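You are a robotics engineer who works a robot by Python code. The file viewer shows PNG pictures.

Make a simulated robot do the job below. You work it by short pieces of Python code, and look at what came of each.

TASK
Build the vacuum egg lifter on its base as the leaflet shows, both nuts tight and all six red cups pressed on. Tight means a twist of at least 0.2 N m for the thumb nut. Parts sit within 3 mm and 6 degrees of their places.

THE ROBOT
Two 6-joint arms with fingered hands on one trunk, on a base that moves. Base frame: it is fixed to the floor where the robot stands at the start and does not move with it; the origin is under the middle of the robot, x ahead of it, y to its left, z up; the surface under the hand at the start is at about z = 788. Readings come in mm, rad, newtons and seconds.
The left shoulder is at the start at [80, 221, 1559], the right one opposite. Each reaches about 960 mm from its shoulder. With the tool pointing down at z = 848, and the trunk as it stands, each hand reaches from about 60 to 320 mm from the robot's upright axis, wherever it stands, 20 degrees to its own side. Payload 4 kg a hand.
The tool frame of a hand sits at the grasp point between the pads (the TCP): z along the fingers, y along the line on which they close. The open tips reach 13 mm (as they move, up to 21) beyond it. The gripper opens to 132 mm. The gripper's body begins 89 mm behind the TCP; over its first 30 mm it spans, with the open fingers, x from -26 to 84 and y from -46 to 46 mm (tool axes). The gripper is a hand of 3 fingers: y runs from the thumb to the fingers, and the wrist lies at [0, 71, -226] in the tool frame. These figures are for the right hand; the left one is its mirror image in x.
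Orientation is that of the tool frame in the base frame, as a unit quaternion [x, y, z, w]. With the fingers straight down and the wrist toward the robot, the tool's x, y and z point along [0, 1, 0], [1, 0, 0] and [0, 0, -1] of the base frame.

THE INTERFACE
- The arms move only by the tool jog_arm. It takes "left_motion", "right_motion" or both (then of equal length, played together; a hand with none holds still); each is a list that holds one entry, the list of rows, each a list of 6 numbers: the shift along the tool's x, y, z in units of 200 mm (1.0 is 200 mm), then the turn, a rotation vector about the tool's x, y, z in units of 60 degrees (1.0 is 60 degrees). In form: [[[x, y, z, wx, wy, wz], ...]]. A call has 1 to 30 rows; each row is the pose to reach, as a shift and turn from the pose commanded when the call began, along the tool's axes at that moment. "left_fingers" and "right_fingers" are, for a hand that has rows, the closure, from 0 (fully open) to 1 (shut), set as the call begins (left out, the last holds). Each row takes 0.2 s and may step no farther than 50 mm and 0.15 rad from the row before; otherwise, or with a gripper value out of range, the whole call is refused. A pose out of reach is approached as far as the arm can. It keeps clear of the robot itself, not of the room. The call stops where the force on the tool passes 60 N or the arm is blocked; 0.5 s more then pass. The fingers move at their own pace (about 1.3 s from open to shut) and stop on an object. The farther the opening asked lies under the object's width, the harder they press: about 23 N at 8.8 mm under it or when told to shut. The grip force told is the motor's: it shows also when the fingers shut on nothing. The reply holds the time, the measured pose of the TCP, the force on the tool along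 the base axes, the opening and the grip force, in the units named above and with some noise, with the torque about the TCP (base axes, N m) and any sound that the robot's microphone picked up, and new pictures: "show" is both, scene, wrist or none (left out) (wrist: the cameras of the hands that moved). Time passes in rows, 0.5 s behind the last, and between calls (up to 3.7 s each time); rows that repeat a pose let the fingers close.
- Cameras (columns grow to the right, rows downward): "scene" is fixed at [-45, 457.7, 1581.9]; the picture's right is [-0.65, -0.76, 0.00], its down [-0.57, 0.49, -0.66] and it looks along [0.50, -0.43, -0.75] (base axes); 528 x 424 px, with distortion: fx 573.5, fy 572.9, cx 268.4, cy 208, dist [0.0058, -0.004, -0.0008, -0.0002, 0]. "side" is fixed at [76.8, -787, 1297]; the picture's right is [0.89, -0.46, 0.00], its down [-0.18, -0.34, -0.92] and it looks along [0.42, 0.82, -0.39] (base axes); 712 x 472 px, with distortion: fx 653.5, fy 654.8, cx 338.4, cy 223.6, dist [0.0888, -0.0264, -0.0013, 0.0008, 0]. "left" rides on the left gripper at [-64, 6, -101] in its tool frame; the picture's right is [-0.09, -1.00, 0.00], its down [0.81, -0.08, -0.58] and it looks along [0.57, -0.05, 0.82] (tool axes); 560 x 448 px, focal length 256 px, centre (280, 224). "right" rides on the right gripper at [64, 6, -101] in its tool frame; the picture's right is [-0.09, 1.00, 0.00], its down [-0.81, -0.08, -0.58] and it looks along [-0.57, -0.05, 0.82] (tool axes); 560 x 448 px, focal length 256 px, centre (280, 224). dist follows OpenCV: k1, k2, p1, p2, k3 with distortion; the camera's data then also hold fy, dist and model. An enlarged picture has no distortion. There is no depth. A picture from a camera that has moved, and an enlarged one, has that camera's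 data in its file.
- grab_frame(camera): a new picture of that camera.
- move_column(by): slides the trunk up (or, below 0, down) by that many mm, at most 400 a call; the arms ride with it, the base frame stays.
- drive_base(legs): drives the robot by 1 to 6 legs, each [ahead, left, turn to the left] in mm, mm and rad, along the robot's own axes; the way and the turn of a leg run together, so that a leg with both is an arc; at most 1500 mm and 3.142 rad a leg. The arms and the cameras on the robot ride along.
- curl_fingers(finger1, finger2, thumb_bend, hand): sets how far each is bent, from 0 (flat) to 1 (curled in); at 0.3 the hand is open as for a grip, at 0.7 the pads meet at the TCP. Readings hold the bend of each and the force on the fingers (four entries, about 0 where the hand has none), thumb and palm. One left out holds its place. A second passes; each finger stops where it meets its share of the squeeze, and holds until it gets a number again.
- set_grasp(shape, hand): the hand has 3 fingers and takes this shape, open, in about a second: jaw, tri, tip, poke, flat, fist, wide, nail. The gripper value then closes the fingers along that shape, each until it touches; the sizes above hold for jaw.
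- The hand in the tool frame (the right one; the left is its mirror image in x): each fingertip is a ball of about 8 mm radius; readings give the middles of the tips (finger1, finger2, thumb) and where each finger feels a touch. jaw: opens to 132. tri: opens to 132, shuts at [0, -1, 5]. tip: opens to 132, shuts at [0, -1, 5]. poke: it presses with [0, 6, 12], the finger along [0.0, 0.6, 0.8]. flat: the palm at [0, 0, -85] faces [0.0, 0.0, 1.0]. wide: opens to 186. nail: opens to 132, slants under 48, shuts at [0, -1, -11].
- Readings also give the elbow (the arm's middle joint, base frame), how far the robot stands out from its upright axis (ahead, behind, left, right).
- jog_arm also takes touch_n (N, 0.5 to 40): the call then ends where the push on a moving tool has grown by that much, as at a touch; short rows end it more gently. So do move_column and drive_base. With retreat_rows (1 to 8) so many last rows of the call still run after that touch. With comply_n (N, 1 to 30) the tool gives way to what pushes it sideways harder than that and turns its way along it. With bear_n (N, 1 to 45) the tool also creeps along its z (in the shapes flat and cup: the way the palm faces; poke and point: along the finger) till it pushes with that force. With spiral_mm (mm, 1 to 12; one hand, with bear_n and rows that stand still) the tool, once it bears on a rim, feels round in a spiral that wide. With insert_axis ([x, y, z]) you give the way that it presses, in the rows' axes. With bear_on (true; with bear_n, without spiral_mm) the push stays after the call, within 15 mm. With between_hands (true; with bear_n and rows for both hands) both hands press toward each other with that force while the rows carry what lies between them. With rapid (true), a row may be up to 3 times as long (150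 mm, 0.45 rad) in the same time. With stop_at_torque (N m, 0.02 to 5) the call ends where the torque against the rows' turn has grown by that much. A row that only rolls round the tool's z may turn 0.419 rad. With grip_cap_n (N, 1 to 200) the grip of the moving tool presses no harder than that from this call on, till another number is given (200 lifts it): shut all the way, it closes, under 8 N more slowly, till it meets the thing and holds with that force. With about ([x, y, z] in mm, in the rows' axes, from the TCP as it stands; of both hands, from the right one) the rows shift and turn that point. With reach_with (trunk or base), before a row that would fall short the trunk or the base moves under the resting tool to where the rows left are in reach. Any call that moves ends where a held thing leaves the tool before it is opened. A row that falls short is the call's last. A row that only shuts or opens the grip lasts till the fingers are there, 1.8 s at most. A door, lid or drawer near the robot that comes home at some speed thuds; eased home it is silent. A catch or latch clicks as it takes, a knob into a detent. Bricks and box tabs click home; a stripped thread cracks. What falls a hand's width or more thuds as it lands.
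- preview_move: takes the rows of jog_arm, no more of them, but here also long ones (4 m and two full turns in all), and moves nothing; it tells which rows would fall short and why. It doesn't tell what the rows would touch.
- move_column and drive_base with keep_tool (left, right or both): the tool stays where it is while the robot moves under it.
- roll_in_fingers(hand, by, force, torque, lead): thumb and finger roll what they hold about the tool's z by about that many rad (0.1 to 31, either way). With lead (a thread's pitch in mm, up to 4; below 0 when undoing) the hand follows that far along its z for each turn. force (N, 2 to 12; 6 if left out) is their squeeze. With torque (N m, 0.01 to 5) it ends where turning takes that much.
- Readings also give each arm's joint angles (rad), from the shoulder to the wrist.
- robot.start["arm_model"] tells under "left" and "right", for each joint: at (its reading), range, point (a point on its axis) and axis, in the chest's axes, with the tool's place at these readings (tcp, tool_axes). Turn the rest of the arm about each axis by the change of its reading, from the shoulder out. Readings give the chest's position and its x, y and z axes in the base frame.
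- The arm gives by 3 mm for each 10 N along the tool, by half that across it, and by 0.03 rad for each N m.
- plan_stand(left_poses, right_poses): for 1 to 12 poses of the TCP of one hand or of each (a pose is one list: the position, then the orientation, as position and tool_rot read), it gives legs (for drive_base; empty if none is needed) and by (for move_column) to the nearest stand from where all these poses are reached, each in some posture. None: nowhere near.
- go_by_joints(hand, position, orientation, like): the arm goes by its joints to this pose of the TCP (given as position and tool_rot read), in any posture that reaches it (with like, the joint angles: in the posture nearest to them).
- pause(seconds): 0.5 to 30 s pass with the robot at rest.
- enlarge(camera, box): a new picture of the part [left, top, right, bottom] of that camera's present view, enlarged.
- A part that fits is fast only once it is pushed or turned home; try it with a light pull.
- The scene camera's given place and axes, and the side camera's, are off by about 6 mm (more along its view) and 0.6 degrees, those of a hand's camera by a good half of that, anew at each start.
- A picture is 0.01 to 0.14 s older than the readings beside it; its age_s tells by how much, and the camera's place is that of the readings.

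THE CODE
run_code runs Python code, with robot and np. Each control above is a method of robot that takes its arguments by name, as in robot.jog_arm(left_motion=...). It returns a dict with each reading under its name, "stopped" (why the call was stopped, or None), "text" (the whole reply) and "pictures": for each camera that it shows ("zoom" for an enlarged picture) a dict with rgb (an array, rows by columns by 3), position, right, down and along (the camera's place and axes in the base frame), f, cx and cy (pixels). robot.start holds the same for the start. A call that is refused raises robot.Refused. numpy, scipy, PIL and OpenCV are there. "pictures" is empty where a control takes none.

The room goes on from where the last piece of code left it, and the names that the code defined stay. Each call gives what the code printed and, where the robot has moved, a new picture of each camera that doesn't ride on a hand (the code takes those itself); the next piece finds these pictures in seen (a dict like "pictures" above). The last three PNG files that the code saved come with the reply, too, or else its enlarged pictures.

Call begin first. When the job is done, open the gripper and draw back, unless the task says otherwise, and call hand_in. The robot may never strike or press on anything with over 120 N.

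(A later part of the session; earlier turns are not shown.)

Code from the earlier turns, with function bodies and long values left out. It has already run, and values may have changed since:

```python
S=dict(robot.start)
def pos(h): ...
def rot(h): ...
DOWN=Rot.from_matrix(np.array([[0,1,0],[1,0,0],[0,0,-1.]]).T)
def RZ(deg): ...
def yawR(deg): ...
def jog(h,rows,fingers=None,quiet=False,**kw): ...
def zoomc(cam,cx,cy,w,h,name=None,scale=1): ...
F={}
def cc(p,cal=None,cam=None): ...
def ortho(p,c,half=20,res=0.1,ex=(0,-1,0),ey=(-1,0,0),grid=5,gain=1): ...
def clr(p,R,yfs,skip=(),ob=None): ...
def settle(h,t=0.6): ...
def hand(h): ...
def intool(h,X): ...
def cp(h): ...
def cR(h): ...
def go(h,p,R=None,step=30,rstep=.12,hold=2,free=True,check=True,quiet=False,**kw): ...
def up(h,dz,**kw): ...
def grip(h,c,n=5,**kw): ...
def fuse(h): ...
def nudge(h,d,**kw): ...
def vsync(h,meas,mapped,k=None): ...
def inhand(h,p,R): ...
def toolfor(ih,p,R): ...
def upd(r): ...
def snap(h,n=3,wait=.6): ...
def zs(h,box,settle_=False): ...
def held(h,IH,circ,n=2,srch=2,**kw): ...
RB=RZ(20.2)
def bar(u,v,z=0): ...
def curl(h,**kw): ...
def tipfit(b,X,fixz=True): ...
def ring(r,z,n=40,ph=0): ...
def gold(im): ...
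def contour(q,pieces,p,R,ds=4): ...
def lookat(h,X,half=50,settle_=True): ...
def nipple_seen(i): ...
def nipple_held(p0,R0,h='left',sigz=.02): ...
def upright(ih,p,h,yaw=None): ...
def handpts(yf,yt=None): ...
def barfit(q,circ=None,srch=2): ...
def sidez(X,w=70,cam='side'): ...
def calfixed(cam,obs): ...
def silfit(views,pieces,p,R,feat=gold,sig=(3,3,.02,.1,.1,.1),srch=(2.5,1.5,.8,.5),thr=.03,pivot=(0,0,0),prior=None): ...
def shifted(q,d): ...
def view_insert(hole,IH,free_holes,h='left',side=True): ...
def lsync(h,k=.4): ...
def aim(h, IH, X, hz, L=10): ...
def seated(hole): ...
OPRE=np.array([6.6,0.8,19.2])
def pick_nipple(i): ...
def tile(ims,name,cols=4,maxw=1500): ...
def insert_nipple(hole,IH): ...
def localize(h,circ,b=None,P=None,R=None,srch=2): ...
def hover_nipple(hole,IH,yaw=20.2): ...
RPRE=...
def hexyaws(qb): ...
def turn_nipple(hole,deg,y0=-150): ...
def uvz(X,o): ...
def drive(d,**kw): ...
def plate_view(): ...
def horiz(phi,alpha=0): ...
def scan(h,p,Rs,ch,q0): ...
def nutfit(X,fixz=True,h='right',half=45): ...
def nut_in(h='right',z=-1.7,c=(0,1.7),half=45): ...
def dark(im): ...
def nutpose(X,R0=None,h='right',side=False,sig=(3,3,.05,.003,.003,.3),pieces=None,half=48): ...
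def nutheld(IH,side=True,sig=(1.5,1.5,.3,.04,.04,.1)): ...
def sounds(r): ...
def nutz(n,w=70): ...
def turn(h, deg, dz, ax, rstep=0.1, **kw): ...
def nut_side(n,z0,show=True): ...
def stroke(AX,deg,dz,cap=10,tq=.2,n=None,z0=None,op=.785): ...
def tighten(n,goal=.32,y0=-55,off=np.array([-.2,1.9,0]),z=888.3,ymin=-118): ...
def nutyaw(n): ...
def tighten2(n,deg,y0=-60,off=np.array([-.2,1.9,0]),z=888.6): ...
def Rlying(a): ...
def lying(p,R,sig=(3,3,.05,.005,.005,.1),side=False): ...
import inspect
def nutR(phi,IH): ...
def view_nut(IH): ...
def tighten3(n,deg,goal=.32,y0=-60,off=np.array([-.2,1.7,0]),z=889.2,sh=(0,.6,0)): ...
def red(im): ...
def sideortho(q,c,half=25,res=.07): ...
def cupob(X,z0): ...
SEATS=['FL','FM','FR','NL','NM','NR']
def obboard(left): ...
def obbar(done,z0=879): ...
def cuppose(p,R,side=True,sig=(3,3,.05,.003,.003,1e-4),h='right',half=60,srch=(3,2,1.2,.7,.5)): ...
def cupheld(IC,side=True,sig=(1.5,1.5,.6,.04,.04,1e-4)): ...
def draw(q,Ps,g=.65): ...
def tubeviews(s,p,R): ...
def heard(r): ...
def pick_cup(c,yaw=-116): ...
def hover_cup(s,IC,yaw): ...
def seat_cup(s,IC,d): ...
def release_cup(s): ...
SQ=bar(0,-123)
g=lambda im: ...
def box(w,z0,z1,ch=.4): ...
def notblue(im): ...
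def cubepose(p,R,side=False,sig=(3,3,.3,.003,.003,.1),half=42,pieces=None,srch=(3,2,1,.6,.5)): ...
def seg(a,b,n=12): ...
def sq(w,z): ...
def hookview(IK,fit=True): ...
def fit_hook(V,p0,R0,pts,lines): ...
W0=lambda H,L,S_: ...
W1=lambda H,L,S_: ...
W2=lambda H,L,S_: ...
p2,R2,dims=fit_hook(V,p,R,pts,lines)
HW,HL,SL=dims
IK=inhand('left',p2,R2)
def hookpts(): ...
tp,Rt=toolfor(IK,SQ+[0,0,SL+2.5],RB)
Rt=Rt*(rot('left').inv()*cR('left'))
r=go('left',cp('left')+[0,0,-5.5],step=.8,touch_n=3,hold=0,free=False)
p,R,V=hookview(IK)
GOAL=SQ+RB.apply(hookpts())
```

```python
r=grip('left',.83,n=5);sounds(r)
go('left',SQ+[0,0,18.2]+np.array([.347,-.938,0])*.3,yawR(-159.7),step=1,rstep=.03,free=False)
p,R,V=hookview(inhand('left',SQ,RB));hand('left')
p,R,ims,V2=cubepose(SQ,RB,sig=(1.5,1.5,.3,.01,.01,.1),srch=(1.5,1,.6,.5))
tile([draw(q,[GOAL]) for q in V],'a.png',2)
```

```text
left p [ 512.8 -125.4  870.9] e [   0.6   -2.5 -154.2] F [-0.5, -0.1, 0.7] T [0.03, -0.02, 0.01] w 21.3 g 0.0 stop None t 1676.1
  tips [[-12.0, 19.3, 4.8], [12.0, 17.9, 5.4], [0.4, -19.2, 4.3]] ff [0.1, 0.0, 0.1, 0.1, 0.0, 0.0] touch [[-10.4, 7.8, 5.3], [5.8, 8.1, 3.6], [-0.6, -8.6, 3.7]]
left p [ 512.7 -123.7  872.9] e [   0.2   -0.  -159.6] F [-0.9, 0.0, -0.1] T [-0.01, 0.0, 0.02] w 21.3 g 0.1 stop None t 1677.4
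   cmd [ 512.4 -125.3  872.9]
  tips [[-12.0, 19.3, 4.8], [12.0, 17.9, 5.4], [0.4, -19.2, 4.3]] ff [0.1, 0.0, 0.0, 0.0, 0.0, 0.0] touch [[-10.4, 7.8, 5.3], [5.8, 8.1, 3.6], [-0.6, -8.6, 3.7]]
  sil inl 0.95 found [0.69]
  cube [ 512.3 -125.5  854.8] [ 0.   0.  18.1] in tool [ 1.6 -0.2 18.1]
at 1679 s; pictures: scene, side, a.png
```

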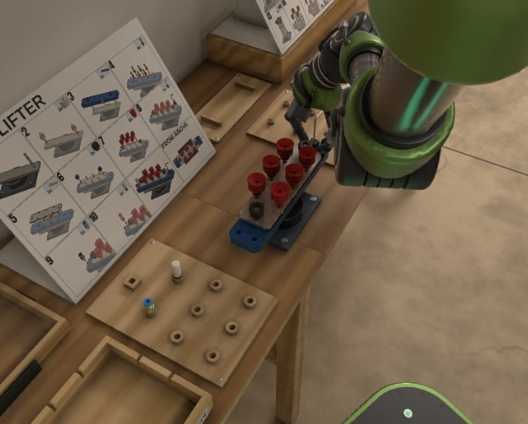

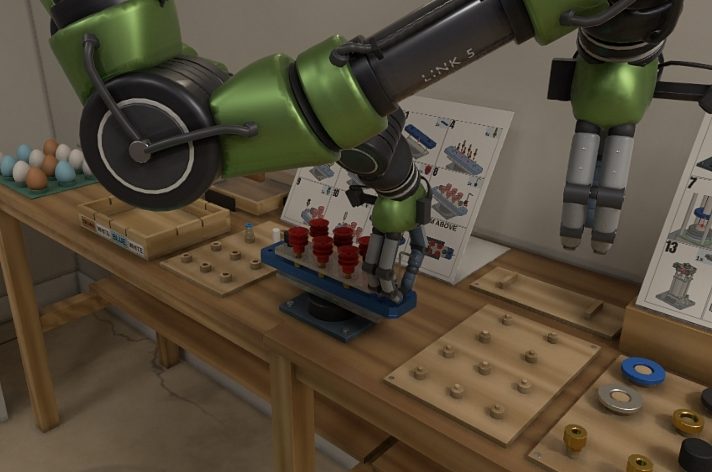

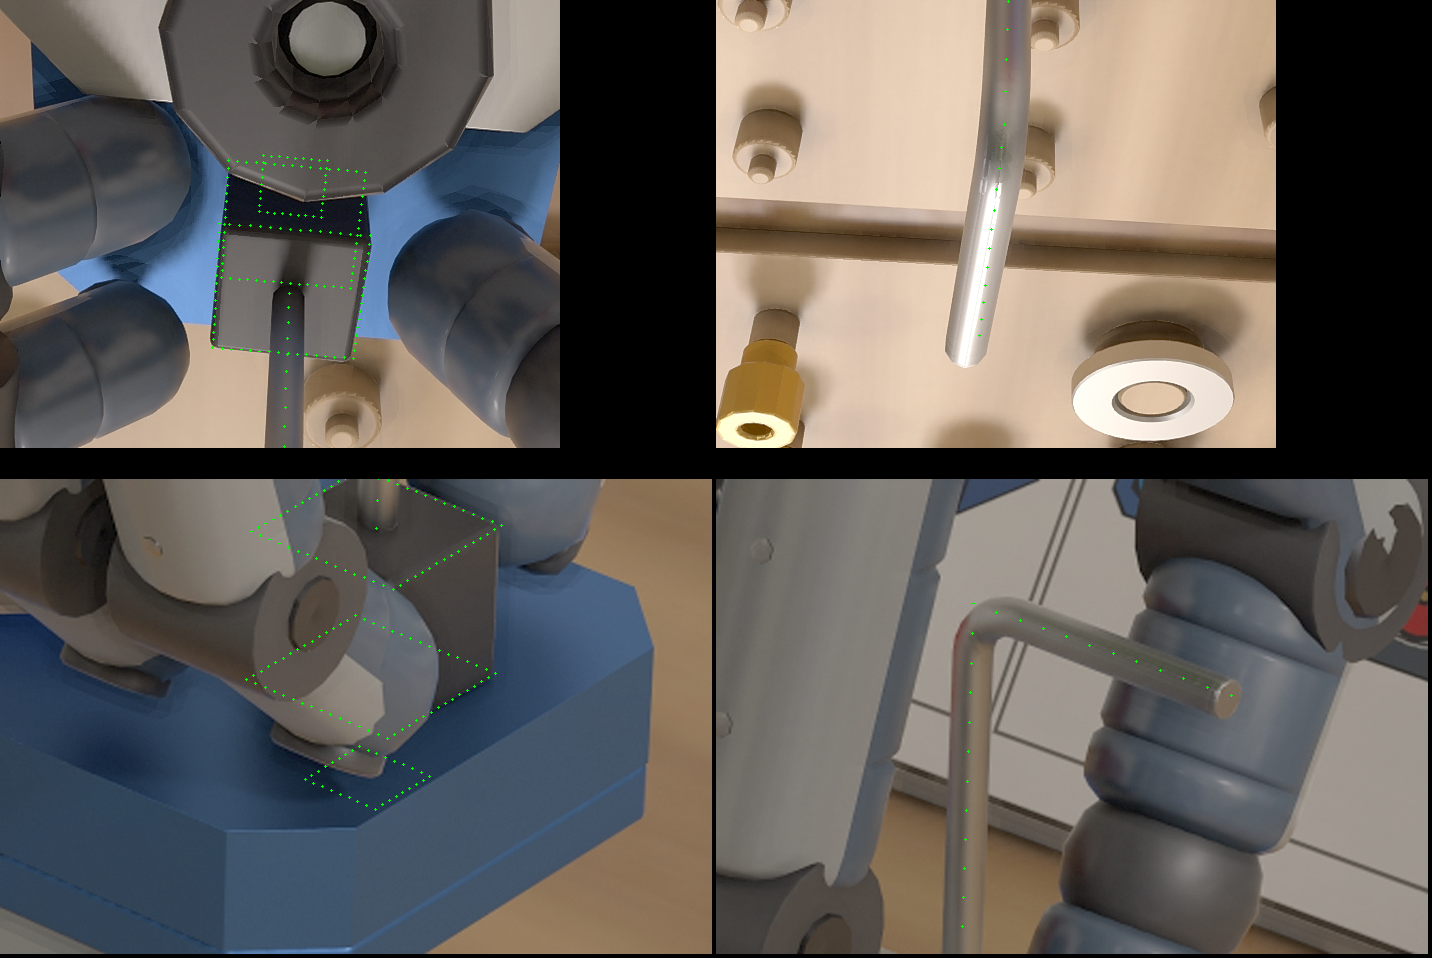

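```python
nudge('left',[1.0,0,0],step=1,quiet=True)
p,R,ims,V2=cubepose(SQ,RZ(18),sig=(1.5,1.5,.3,.01,.01,.1),srch=(1.5,1,.6,.5))
r=grip('left',1.0,n=5,grip_cap_n=10);sounds(r)
Fz=[]
for i in range(7):
    r=go('left',cp('left')+[0,0,-.7],step=1,hold=2,free=False,quiet=True);sounds(r);Fz.append((r['left_position'][2],r['left_wrist_force'][2]))
    if Fz[-1][1]>8: break
print(Fz);hand('left')
p,R,V=hookview(inhand('left',SQ,RB))
tile([draw(q,[GOAL]) for q in V],'a.png',2)
```

```text
sil inl 0.94 found [0.71]
  cube [ 512.3 -125.4  854.6] [-0.   0.1 18.1] in tool [-0.5  0.4 17.2]
left p [ 512.5 -125.9  871.4] e [   0.2   -0.  -159.6] F [0.5, -0.1, -1.4] T [-0.03, 0.0, 0.02] w 10.2 g 7.3 stop None t 1681.9
  tips [[-12.8, 14.7, 4.9], [11.9, 12.4, 4.8], [-0.2, -12.7, 4.7]] ff [3.7, 2.7, 0.1, 0.1, 7.1, 0.1] touch [[-8.7, 8.4, 4.9], [7.0, 8.9, 4.2], [-0.5, -6.9, 3.9]]
   ['heard: snap']
[(871.0, 0.3), (872.3, 2.9), (872.3, 2.0), (871.9, 4.0), (871.8, 4.8), (871.6, 7.5), (871.6, 6.0)]
  tips [[-11.6, 13.9, 4.9], [12.5, 12.0, 5.2], [-0.2, -12.7, 4.7]] ff [6.0, 4.3, 0.0, 0.0, 10.9, 0.1] touch [[-9.7, 7.9, 5.4], [6.1, 8.9, 4.8], [-0.3, -6.7, 4.1]]
at 1688 s; pictures: scene, side, a.png
```

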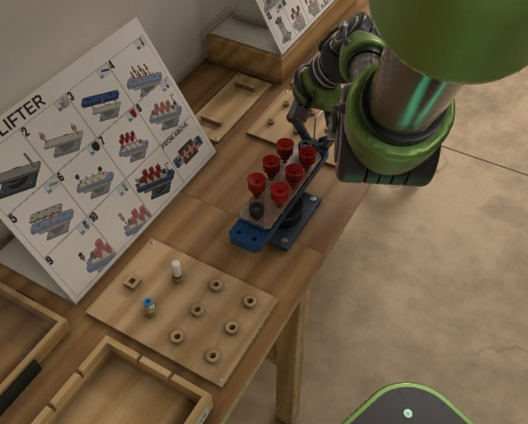

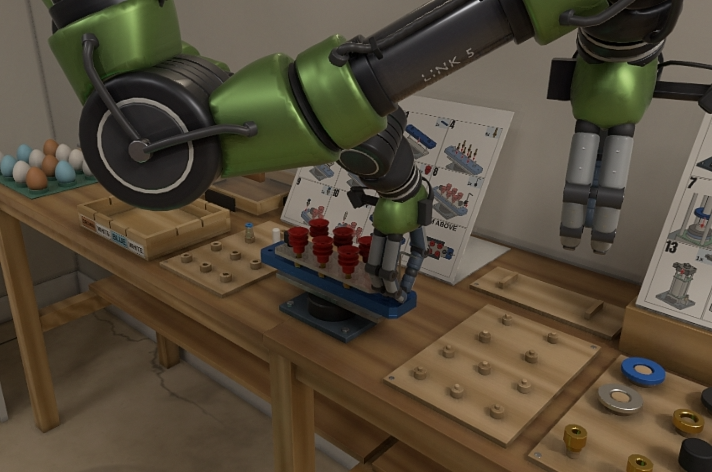

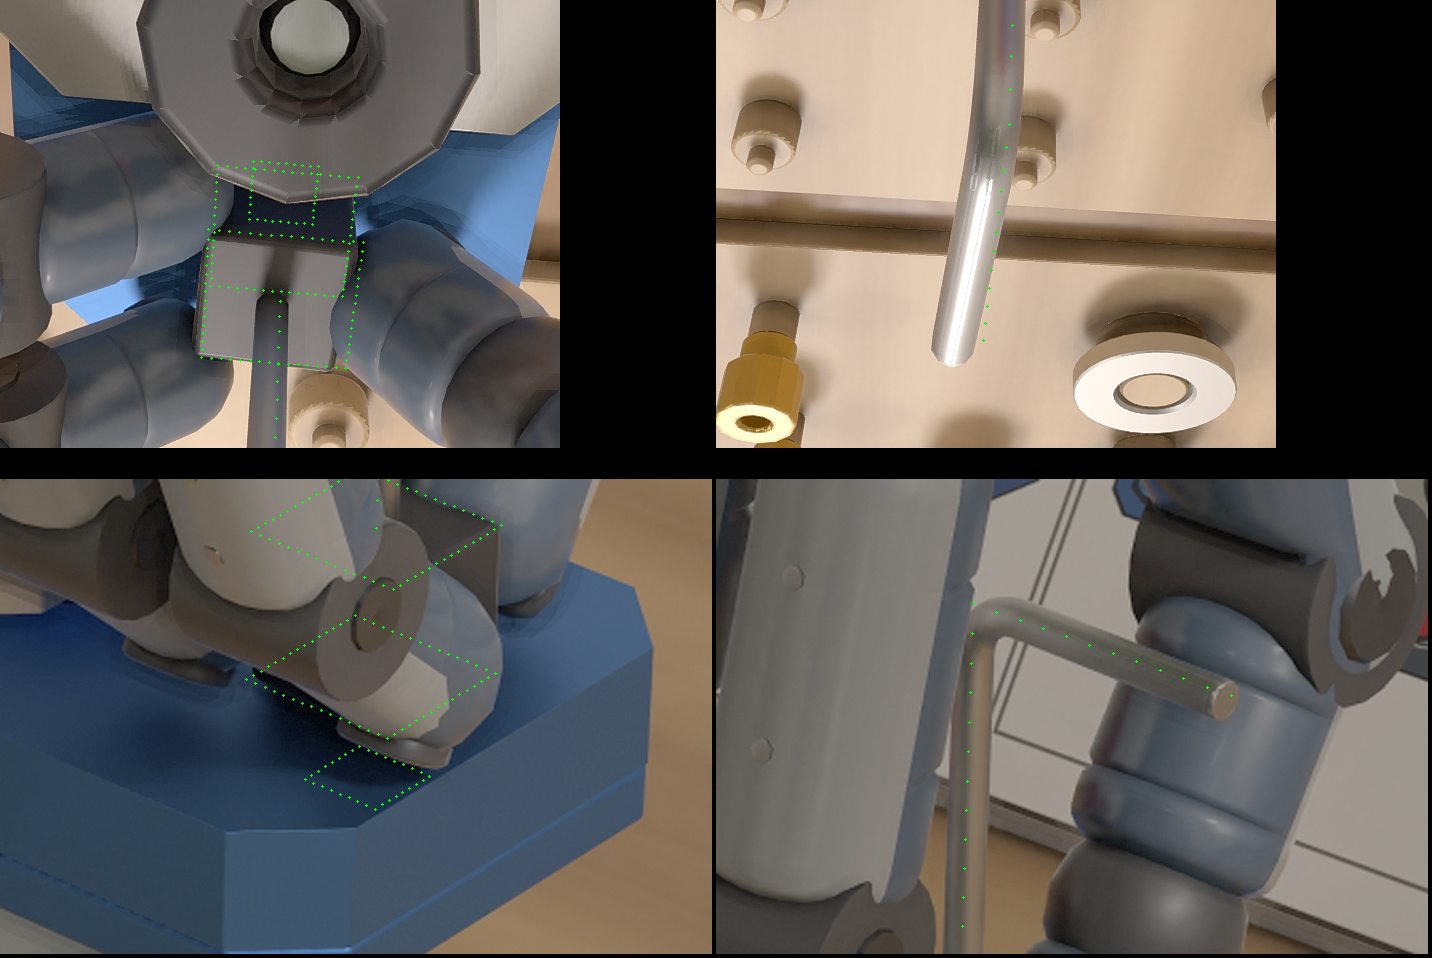

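```python
Fz=[]
for i in range(12):
    r=go('left',cp('left')+[0,0,1.0 if not Fz or Fz[-1][1]>1.5 else .6],step=1,hold=2,free=False,quiet=True);sounds(r);Fz.append((r['left_position'][2],r['left_wrist_force'][2]))
    if Fz[-1][1]<-2: break
print(Fz)
go('left',cp('left')+[0,0,-1.3],step=1,free=False,quiet=True)
r=grip('left',.76,n=5);sounds(r)
r=up('left',30,step=4,touch_n=2.5,hold=0,free=False);sounds(r);assert not r['stopped']
p,R,ims,V2=cubepose(SQ,RZ(18),side=True,sig=(1.5,1.5,.6,.02,.02,.1),srch=(1.5,1,.6,.5))
r=up('left',70,step=6,touch_n=2.5,hold=0);sounds(r)
sv=cc(sidez(SQ+[0,0,30],120))
tile(ims+[draw(sv,[GOAL])],'a.png',2)
```

```text
[(871.7, 4.9), (871.5, 5.3), (871.8, 1.3), (871.9, 0.4), (871.9, 0.3), (872.1, -0.5), (872.1, 0.1), (872.3, 0.0), (872.4, -1.3), (872.4, -0.5), (871.8, -2.1)]
left p [ 512.4 -125.1  872.2] e [   0.1   -0.2 -159.6] F [0.2, -0.6, 0.3] T [-0.04, 0.0, -0.01] w 30.4 g 0.1 stop None t 1698.7
  tips [[-11.8, 23.8, 5.5], [11.6, 22.4, 5.3], [0.7, -25.1, 4.4]] ff [0.0, 0.0, 0.1, 0.0, 0.0, 0.1] touch [[-9.0, 8.2, 5.5], [6.6, 9.0, 5.3], [0.3, -7.9, 3.2]]
left p [ 512.  -126.2  902.8] e [   0.1   -0.1 -159.6] F [-0.3, 1.3, 0.1] T [0.01, 0.01, 0.0] w 30.4 g 0.2 stop None t 1700.8
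   cmd [ 512.7 -126.2  904.5]
  sil inl 0.64 found [0.8, 0.73]
  cube [ 512.5 -125.2  855. ] [ 0.3  0.1 17.5] in tool [-0.3 -1.  48.4]
left p [ 511.5 -126.9  973.4] e [   0.1   -0.2 -159.6] F [-0.3, -0.1, 0.0] T [-0.04, 0.0, -0.04] w 30.4 g 0.1 stop None t 1705.3
   cmd [ 512.5 -126.3  974.3]
at 1705 s; pictures: scene, side, a.png
```

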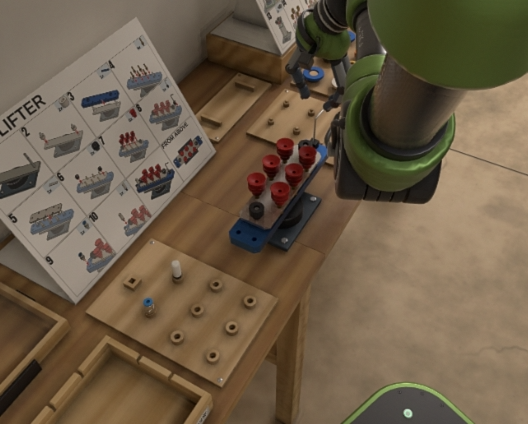

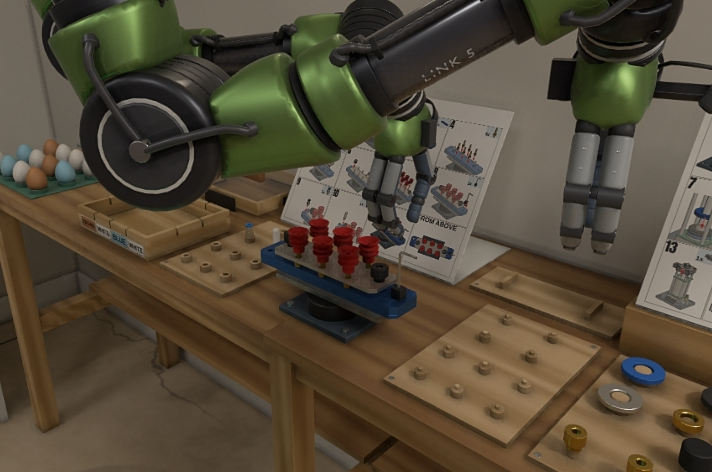

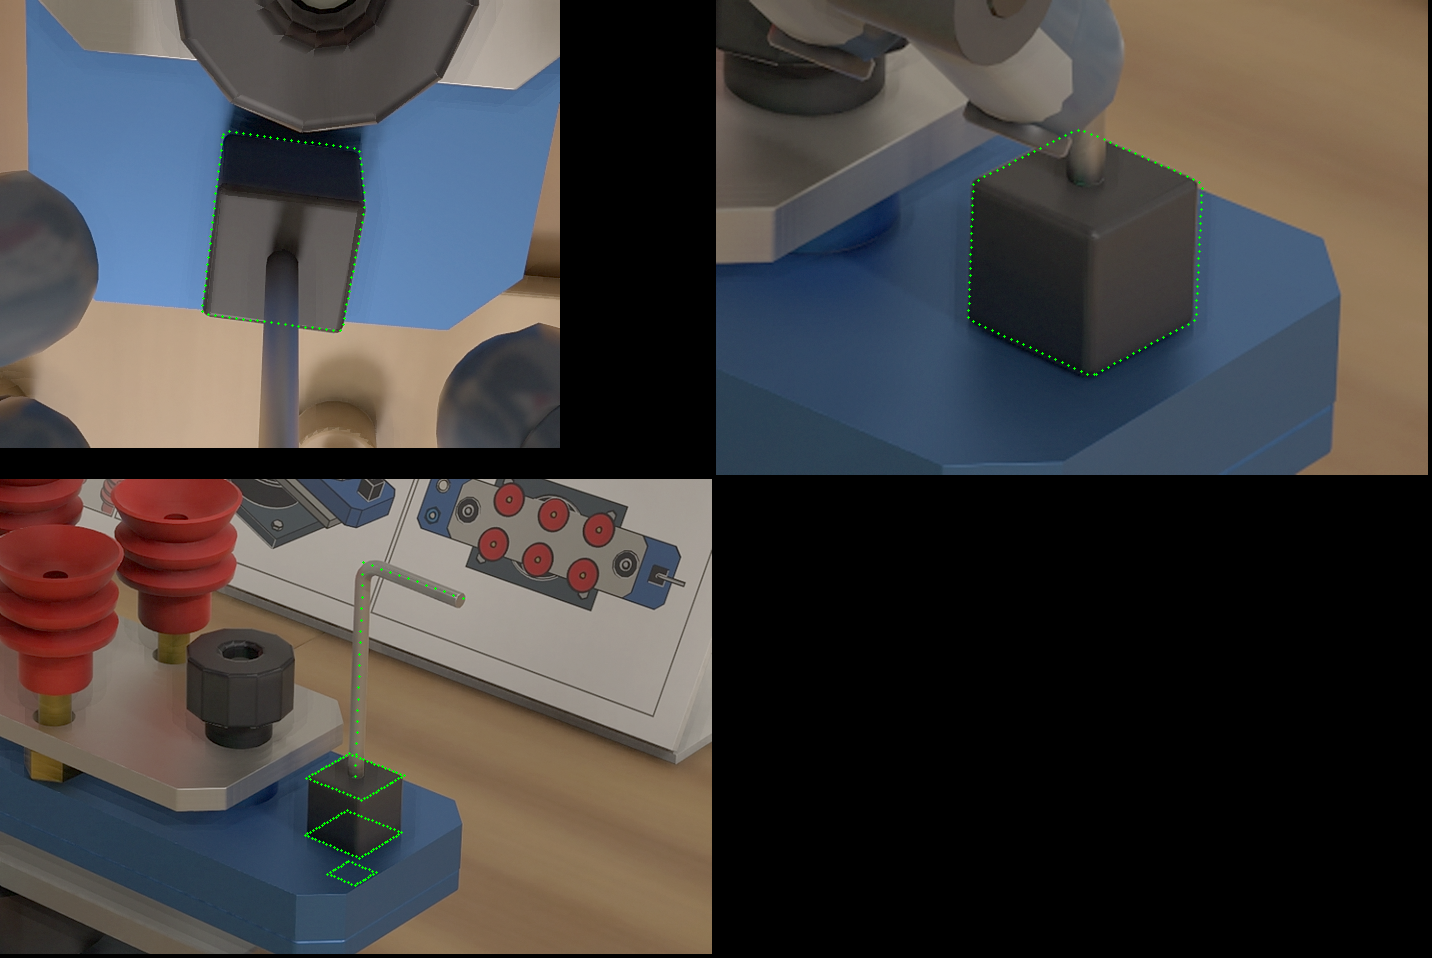

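```python
go('left',[440,120,975],step=25,quiet=True)
scF=cc(sidez(np.r_[F['fit'][:2],808],36,cam='scene'));scS=cc(sidez(np.r_[F['sil'][:2],815],44,cam='scene'))
go('left',[430,275,900],yawR(-150),step=25)
hF=lookat('left',np.r_[F['fit'][:2],810],36);hS=lookat('left',np.r_[F['sil'][:2],815],42,False)
sF=cc(sidez(np.r_[F['fit'][:2],808],36));sS=cc(sidez(np.r_[F['sil'][:2],815],44))
tile([sideortho(sF,np.r_[F['fit'][:2],810],25,.1),sideortho(scF,np.r_[F['fit'][:2],810],25,.1),g(hF['rgb']),sideortho(sS,np.r_[F['sil'][:2],815],25,.1),sideortho(scS,np.r_[F['sil'][:2],815],25,.1),g(hS['rgb'])],'a.png',3,maxw=1700)
for q,n in((sF,'fit'),(scF,'fit'),(sS,'sil'),(scS,'sil')):
    d=np.r_[F[n][:2],812]-q['position'];print(np.degrees(np.arctan2(-d[2],np.hypot(*d[:2]))))
```

```text
left p [427.3 277.2 900.3] e [  -0.1    0.2 -150.1] F [0.9, 0.1, -0.2] T [-0.01, 0.0, 0.02] w 30.4 g 0.0 stop None t 1711.2
   cmd [429.7 275.3 900. ]
22.973323683289774
56.10856854570724
24.05660921035975
53.588866109729274
at 1712 s; pictures: scene, side, a.png
```

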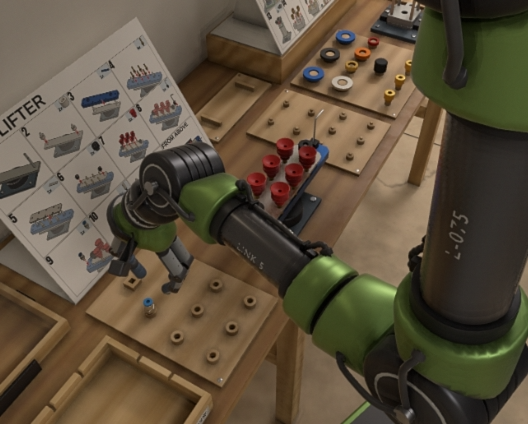

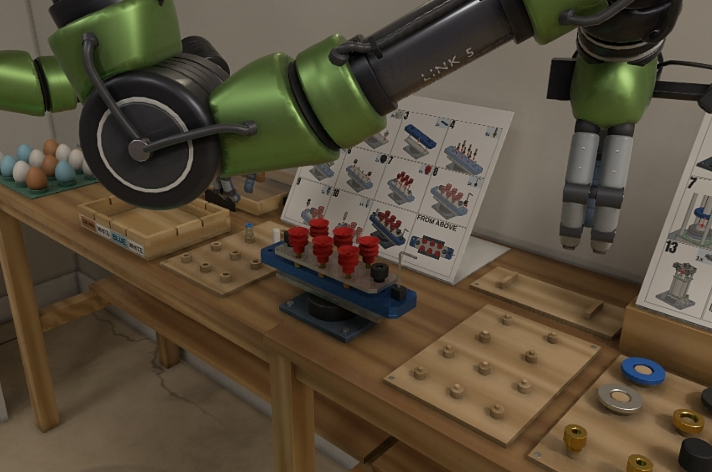

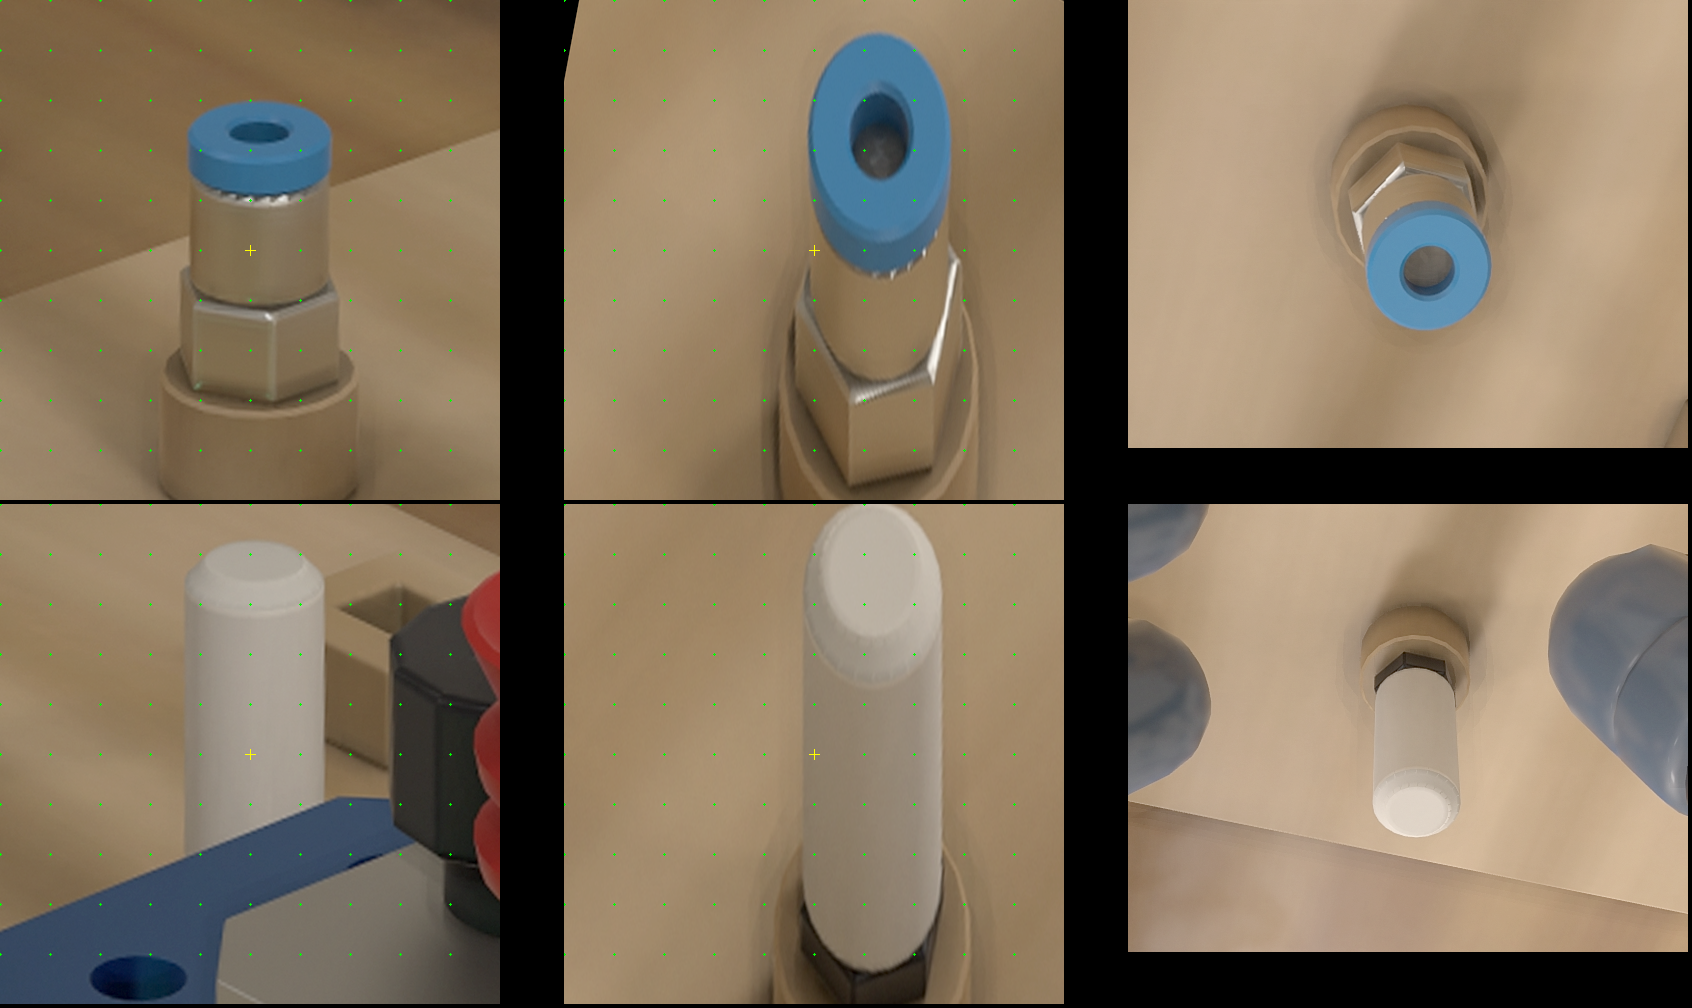

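```python
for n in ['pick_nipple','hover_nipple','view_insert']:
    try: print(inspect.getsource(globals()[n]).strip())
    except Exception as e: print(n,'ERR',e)
z=zoomc('side',419,243,24,16)
ho=ortho(hF,np.r_[F['fit'][:2],806.5],15,.05,ex=(.347,-.938,0),ey=(-.938,-.347,0),gain=1.3)
hs=ortho(hS,np.r_[F['sil'][:2],798.5],15,.05,ex=(.347,-.938,0),ey=(-.938,-.347,0),gain=1.3)
tile([g(z['rgb']),ho,hs],'a.png',3,maxw=1700)
```

```text
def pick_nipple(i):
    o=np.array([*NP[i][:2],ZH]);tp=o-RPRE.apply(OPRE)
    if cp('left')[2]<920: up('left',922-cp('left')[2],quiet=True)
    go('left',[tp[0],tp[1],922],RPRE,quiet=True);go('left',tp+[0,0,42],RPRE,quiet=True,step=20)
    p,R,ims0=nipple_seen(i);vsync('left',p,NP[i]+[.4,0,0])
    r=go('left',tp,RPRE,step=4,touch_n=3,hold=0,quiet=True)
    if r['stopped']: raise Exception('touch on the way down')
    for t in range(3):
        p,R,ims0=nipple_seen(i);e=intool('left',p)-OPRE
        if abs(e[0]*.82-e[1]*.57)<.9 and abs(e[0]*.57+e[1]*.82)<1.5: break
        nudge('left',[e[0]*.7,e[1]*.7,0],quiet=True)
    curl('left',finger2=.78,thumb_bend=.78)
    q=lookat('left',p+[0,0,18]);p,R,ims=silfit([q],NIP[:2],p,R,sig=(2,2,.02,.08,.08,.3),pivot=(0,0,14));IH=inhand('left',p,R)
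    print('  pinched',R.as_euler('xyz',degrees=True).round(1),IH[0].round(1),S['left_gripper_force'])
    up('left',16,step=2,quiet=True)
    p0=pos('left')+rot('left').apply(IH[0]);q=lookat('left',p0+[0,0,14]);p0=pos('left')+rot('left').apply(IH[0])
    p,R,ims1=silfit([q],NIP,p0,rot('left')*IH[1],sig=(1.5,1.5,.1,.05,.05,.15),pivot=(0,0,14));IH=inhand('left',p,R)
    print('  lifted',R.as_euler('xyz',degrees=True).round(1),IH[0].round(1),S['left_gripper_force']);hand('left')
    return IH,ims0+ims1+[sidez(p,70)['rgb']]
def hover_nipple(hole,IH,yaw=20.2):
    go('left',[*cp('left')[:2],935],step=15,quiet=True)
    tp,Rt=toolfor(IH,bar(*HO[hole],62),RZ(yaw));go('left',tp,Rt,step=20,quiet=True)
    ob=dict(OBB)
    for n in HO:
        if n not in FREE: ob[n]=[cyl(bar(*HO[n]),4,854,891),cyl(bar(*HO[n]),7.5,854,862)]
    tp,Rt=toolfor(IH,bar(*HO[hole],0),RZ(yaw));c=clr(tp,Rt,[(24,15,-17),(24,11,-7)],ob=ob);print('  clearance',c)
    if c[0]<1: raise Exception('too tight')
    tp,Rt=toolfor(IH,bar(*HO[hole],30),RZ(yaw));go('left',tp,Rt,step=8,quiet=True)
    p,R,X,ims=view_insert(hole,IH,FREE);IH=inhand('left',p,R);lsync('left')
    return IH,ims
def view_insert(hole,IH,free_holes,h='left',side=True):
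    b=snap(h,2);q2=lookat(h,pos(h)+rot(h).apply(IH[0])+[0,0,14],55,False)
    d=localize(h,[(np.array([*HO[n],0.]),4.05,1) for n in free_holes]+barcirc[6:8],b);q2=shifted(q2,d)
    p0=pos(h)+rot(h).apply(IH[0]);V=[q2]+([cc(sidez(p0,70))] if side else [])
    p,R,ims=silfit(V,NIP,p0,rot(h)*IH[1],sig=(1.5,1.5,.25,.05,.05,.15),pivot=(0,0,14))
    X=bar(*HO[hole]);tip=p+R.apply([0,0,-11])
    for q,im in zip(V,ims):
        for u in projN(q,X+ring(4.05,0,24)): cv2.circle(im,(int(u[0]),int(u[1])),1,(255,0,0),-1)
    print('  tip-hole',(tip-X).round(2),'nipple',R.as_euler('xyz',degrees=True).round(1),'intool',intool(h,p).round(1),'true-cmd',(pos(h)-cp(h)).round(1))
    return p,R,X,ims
at 1712 s; pictures: a.png
```

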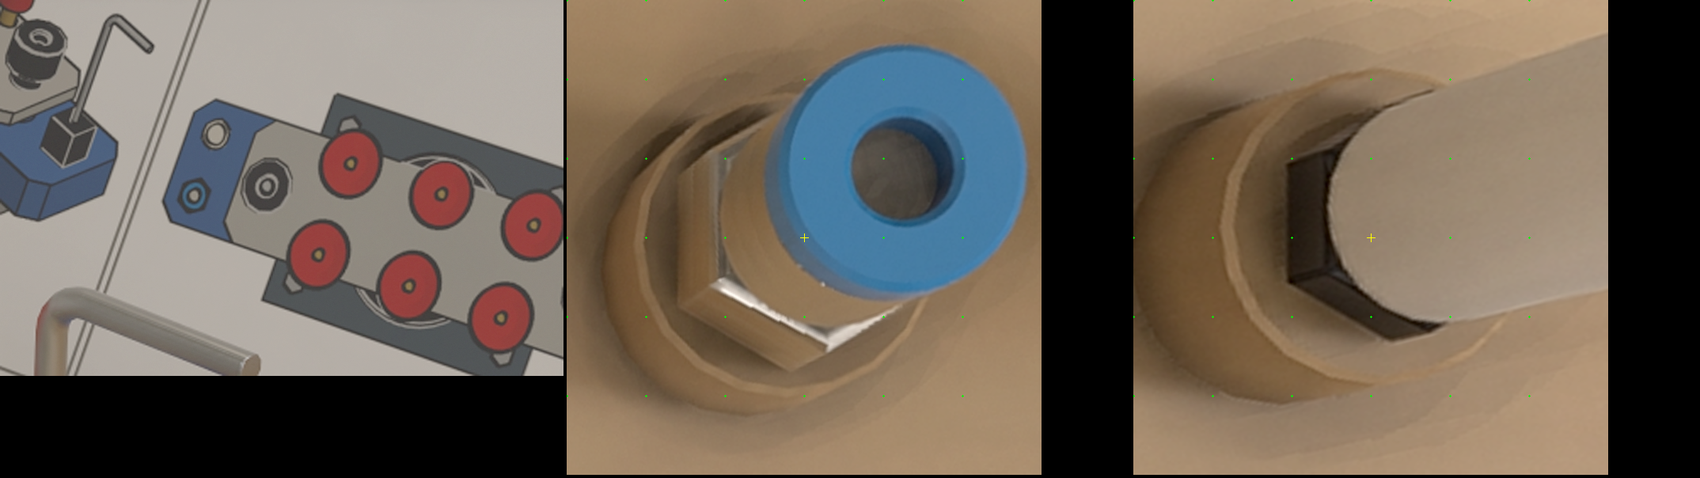

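```python
print(OPRE,(RPRE*DOWN.inv()).as_euler('xyz',degrees=True))
def blue(im):
    f=im.astype(np.float32)+3;return (f[...,2]-f[...,0])/f.sum(-1)*.6
FITP=[np.vstack([ring(8.0,0,6),ring(8.0,8,6)]),np.vstack([ring(6.9,8,48),ring(6.9,19.5,48)]),np.vstack([ring(7.1,20,48),ring(7.1,23.2,48),ring(6.8,23.5,48)])]
STEM=np.vstack([ring(3.9,0,32),ring(3.9,-9,32),ring(3.0,-10,32)])
def hexpts(z0,z1,r=8.0):
    A=ring(r,z0,6);B=ring(r,z1,6);return np.vstack([seg(A[i],A[(i+1)%6],7) for i in range(6)]+[seg(B[i],B[(i+1)%6],7) for i in range(6)])
ZS=798.3
def fit_seen(X,half=42):
    q=lookat('left',np.array(X)+[0,0,12],half)
    p,R,ims=silfit([q],FITP[2:],X,RB,feat=blue,sig=(3,3,.2,.002,.002,1e-4),srch=(3,2,1,.5),pivot=(0,0,22))
    print('  fit',p.round(1),'in tool',intool('left',p).round(1));return p,R,[draw(q,[p+R.apply(np.vstack([hexpts(0,8.2),ring(7.1,23.4,30)]))])]
jog('left',[[0]*6]*2,grip_cap_n=6,quiet=True)
curl('left',finger1=.58,finger2=.635,thumb_bend=.635)
FX=np.array([445.5,290.6,ZS]);OF=np.array([6.1,.2,19.0]);Rf=yawR(-155)
go('left',FX-Rf.apply(OF)+[0,0,38],Rf,step=15)
p,R,ims=fit_seen(FX)
tile(ims+[snap('left',1)['rgb']],'a.png',2)
```

```text
[ 6.6  0.8 19.2] [   2.2   -3.6 -108. ]
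  bend [0.57, 0.63, 0.63] w 35.9 g 0.0 F [-1.0, -0.6, -0.2]
  tips [[-12.0, 28.7, 5.5], [11.8, 19.9, 4.9], [-0.3, -20.6, 4.3]] ff [0.1, 0.0, 0.0, 0.0, 0.0, 0.0] touch [[-9.0, 8.2, 5.5], [6.6, 9.0, 5.3], [0.3, -7.9, 3.2]]
left p [443.9 298.3 853.5] e [  -0.3   -0.  -155.1] F [0.6, -0.3, 0.0] T [0.0, -0.02, 0.0] w 36.1 g 0.1 stop None t 1715.1
   cmd [443.3 296.7 854.8]
  sil inl 0.97 found [0.97]
  fit [446.5 290.2 798.3] in tool [ 8.1  1.3 55.4]
at 1716 s; pictures: scene, side, a.png
```

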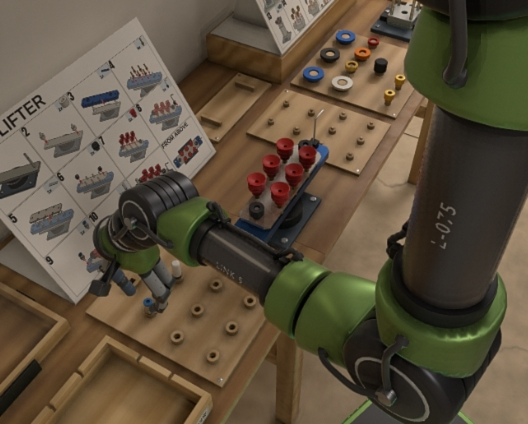

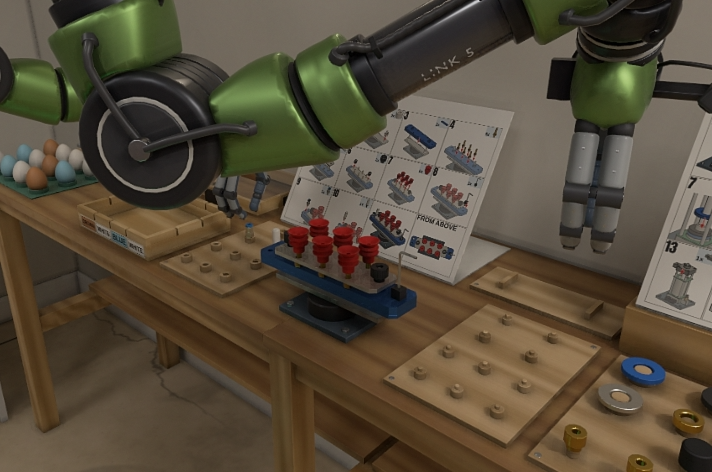

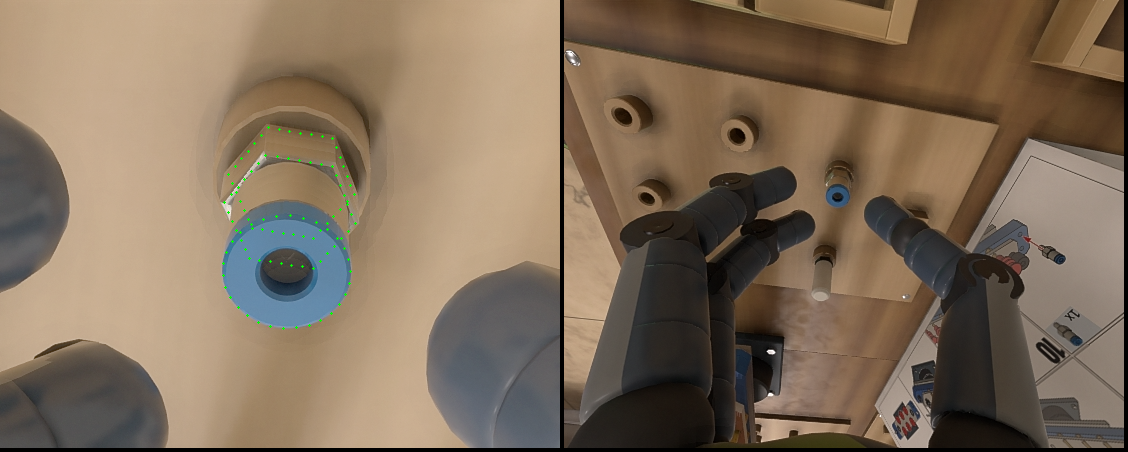

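```python
def hexpts(z0,z1,r=8.3):
    A=ring(r,z0,6);B=ring(r,z1,6);return np.vstack([seg(A[i],A[(i+1)%6],7) for i in range(6)]+[seg(B[i],B[(i+1)%6],7) for i in range(6)])
FX=np.array([446.1,290.3,ZS]);vsync('left',p,FX)
r=go('left',FX-Rf.apply(OF),Rf,step=4,touch_n=2.5,hold=0,free=False);assert not r['stopped']
for t in range(4):
    p,R,ims0=fit_seen(FX);e=intool('left',p)-OF
    if abs(e[0]*.9-e[1]*.43)<.6 and abs(e[0]*.43+e[1]*.9)<1.3: break
    nudge('left',[e[0]*.7,e[1]*.7,0],quiet=True)
curl('left',finger2=.76,thumb_bend=.76)
p,R,ims=fit_seen(FX)
tile(ims0+ims,'a.png',2)
```

```text
vsync [0.62 1.34] 0.42
left p [444.5 295.9 819.3] e [   0.    0. -155.] F [0.3, -0.4, -0.3] T [-0.01, 0.0, 0.0] w 36.1 g 0.1 stop None t 1718.8
   cmd [443.7 295.9 817.3]
  sil inl 0.95 found [0.95]
  fit [446.3 289.7 798.4] in tool [ 6.3  1.  19.7]
  bend [0.57, 0.68, 0.67] w 28.1 g 2.5 F [-0.6, -0.3, -0.5]
  tips [[-12.0, 28.7, 5.5], [12.4, 13.7, 3.4], [-0.6, -11.6, 2.5]] ff [0.1, 2.6, 0.0, 0.0, 2.9, 0.0] touch [None, [7.9, 8.1, 2.9], [1.9, -5.1, 2.7]]
  sil inl 0.56 found [1.0]
  fit [445.8 289.3 798.4] in tool [ 6.4  1.6 19.7]
at 1721 s; pictures: scene, side, a.png
```

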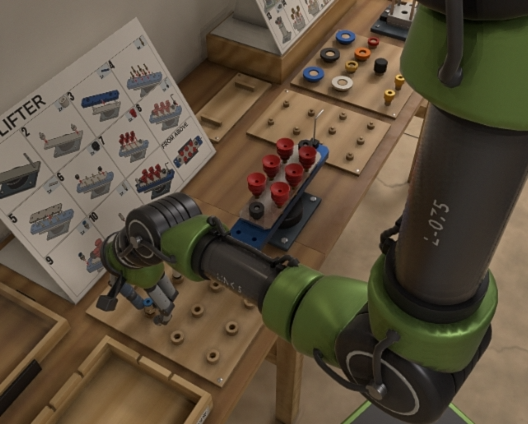

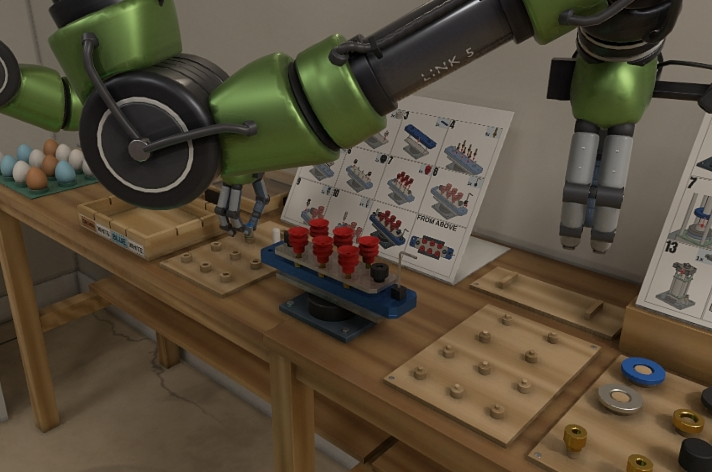

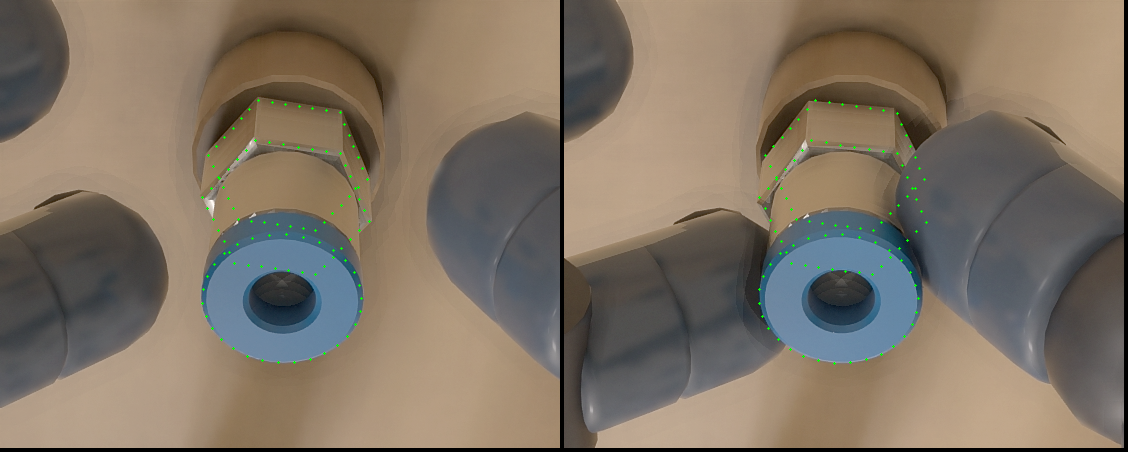

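```python
curl('left',finger2=.8,thumb_bend=.8)
r=up('left',16,step=2,free=False);sounds(r);hand('left')
IF=inhand('left',p+[0,0,16],RB)
p,R,ims=fit_seen(FX+[0,0,16])
sv=cc(sidez(p+[0,0,5],50))
tile(ims+[draw(sv,[p+R.apply(np.vstack([hexpts(0,8.2),ring(7.1,23.4,30),ring(3.9,-10,20)]))])],'a.png',2)
```

```text
bend [0.57, 0.67, 0.68] w 26.0 g 5.2 F [0.1, -0.2, -0.8]
  tips [[-12.0, 28.7, 5.5], [11.8, 14.3, 3.3], [-0.1, -9.9, 1.9]] ff [0.0, 4.7, 0.1, 0.1, 4.9, 0.0] touch [None, [7.4, 9.5, 3.7], [2.2, -3.1, 2.7]]
left p [444.9 295.7 833.1] e [   0.     0.2 -155. ] F [-0.6, 0.3, -0.7] T [-0.01, -0.01, 0.02] w 26.0 g 4.7 stop None t 1724.0
   cmd [443.7 295.9 833.3]
  tips [[-12.0, 28.7, 5.5], [11.8, 14.3, 3.3], [-0.1, -9.9, 1.9]] ff [0.0, 4.9, 0.0, 0.0, 4.8, 0.0] touch [None, [7.8, 9.3, 2.8], [1.6, -3.0, 1.0]]
  sil inl 0.91 found [0.98]
  fit [443.2 289.5 814.3] in tool [ 5.7  3.3 18.3]
at 1725 s; pictures: scene, side, a.png
```

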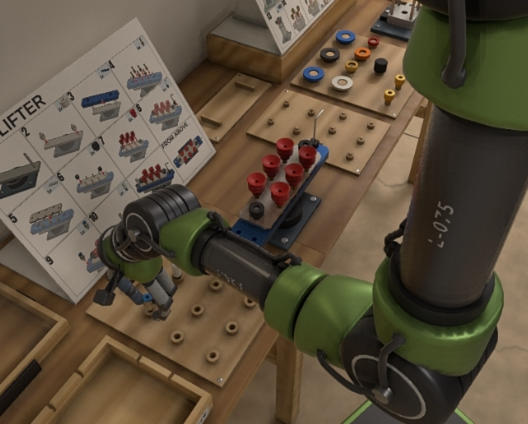

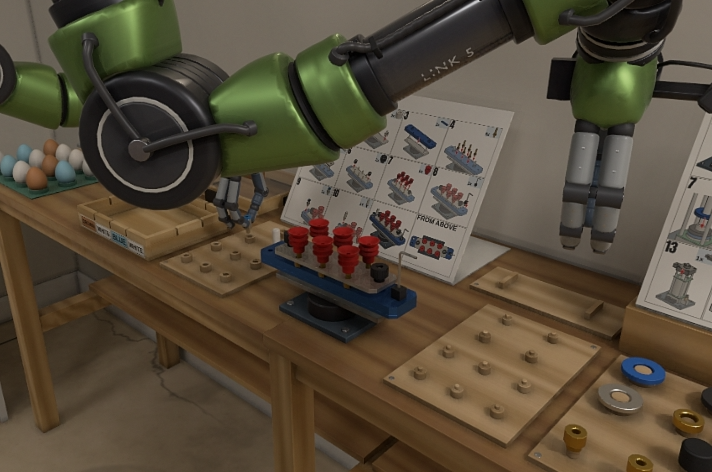

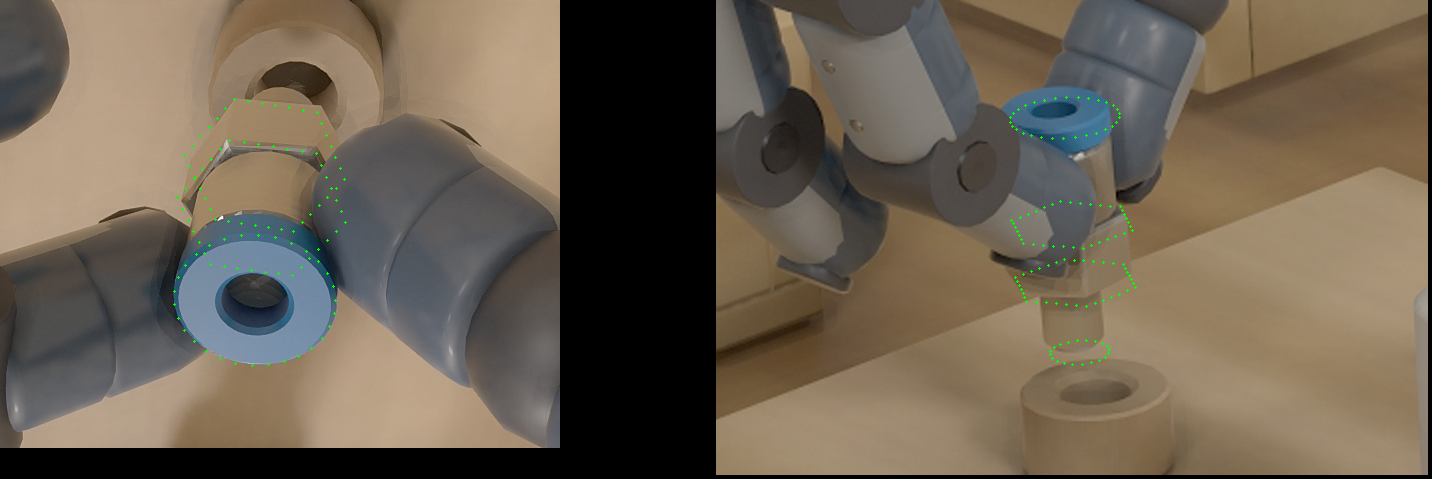

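```python
IF=inhand('left',p,RZ(23));PN=bar(-15,123);PF=bar(15,123)
go('left',[*cp('left')[:2],925],step=15,quiet=True)
tp,Rt=toolfor(IF,PN+[0,0,50],RB);print((Rt*DOWN.inv()).as_euler('xyz',degrees=True))
go('left',tp,Rt,step=20,quiet=True)
OBF=obbar(SEATS,878.3)
print(clr(tp-[0,0,50],Rt,[(28.7,14,-10),(28.7,20,-20)],ob=OBF))
go('left',tp-[0,0,32],Rt,step=6)
def fitpts(): return np.vstack([hexpts(0,8.2),ring(7.1,23.4,30),ring(3.9,-10,20)])
def notblue(im):
    f=im.astype(np.float32)+3;return -(f[...,2]-f[...,0])/f.sum(-1)*.6
settle('left');p,R=pos('left')+rot('left').apply(IF[0]),rot('left')*IF[1]
V=[lookat('left',p+[0,0,6],50,False),cc(sidez(p+[0,0,2],50))]
tile([draw(q,[p+R.apply(fitpts()),PN+ring(4.05,0,24)]) for q in V],'a.png',2)
```

```text
[   0.08     0.065 -157.835]
(16.8, 'sL')
left p [414.7 107.  893.1] e [   0.     0.2 -157.7] F [0.0, 0.1, -0.1] T [0.03, -0.01, 0.01] w 26.0 g 5.0 stop None t 1732.0
   cmd [414.3 107.2 891.4]
at 1733 s; pictures: scene, side, a.png
```

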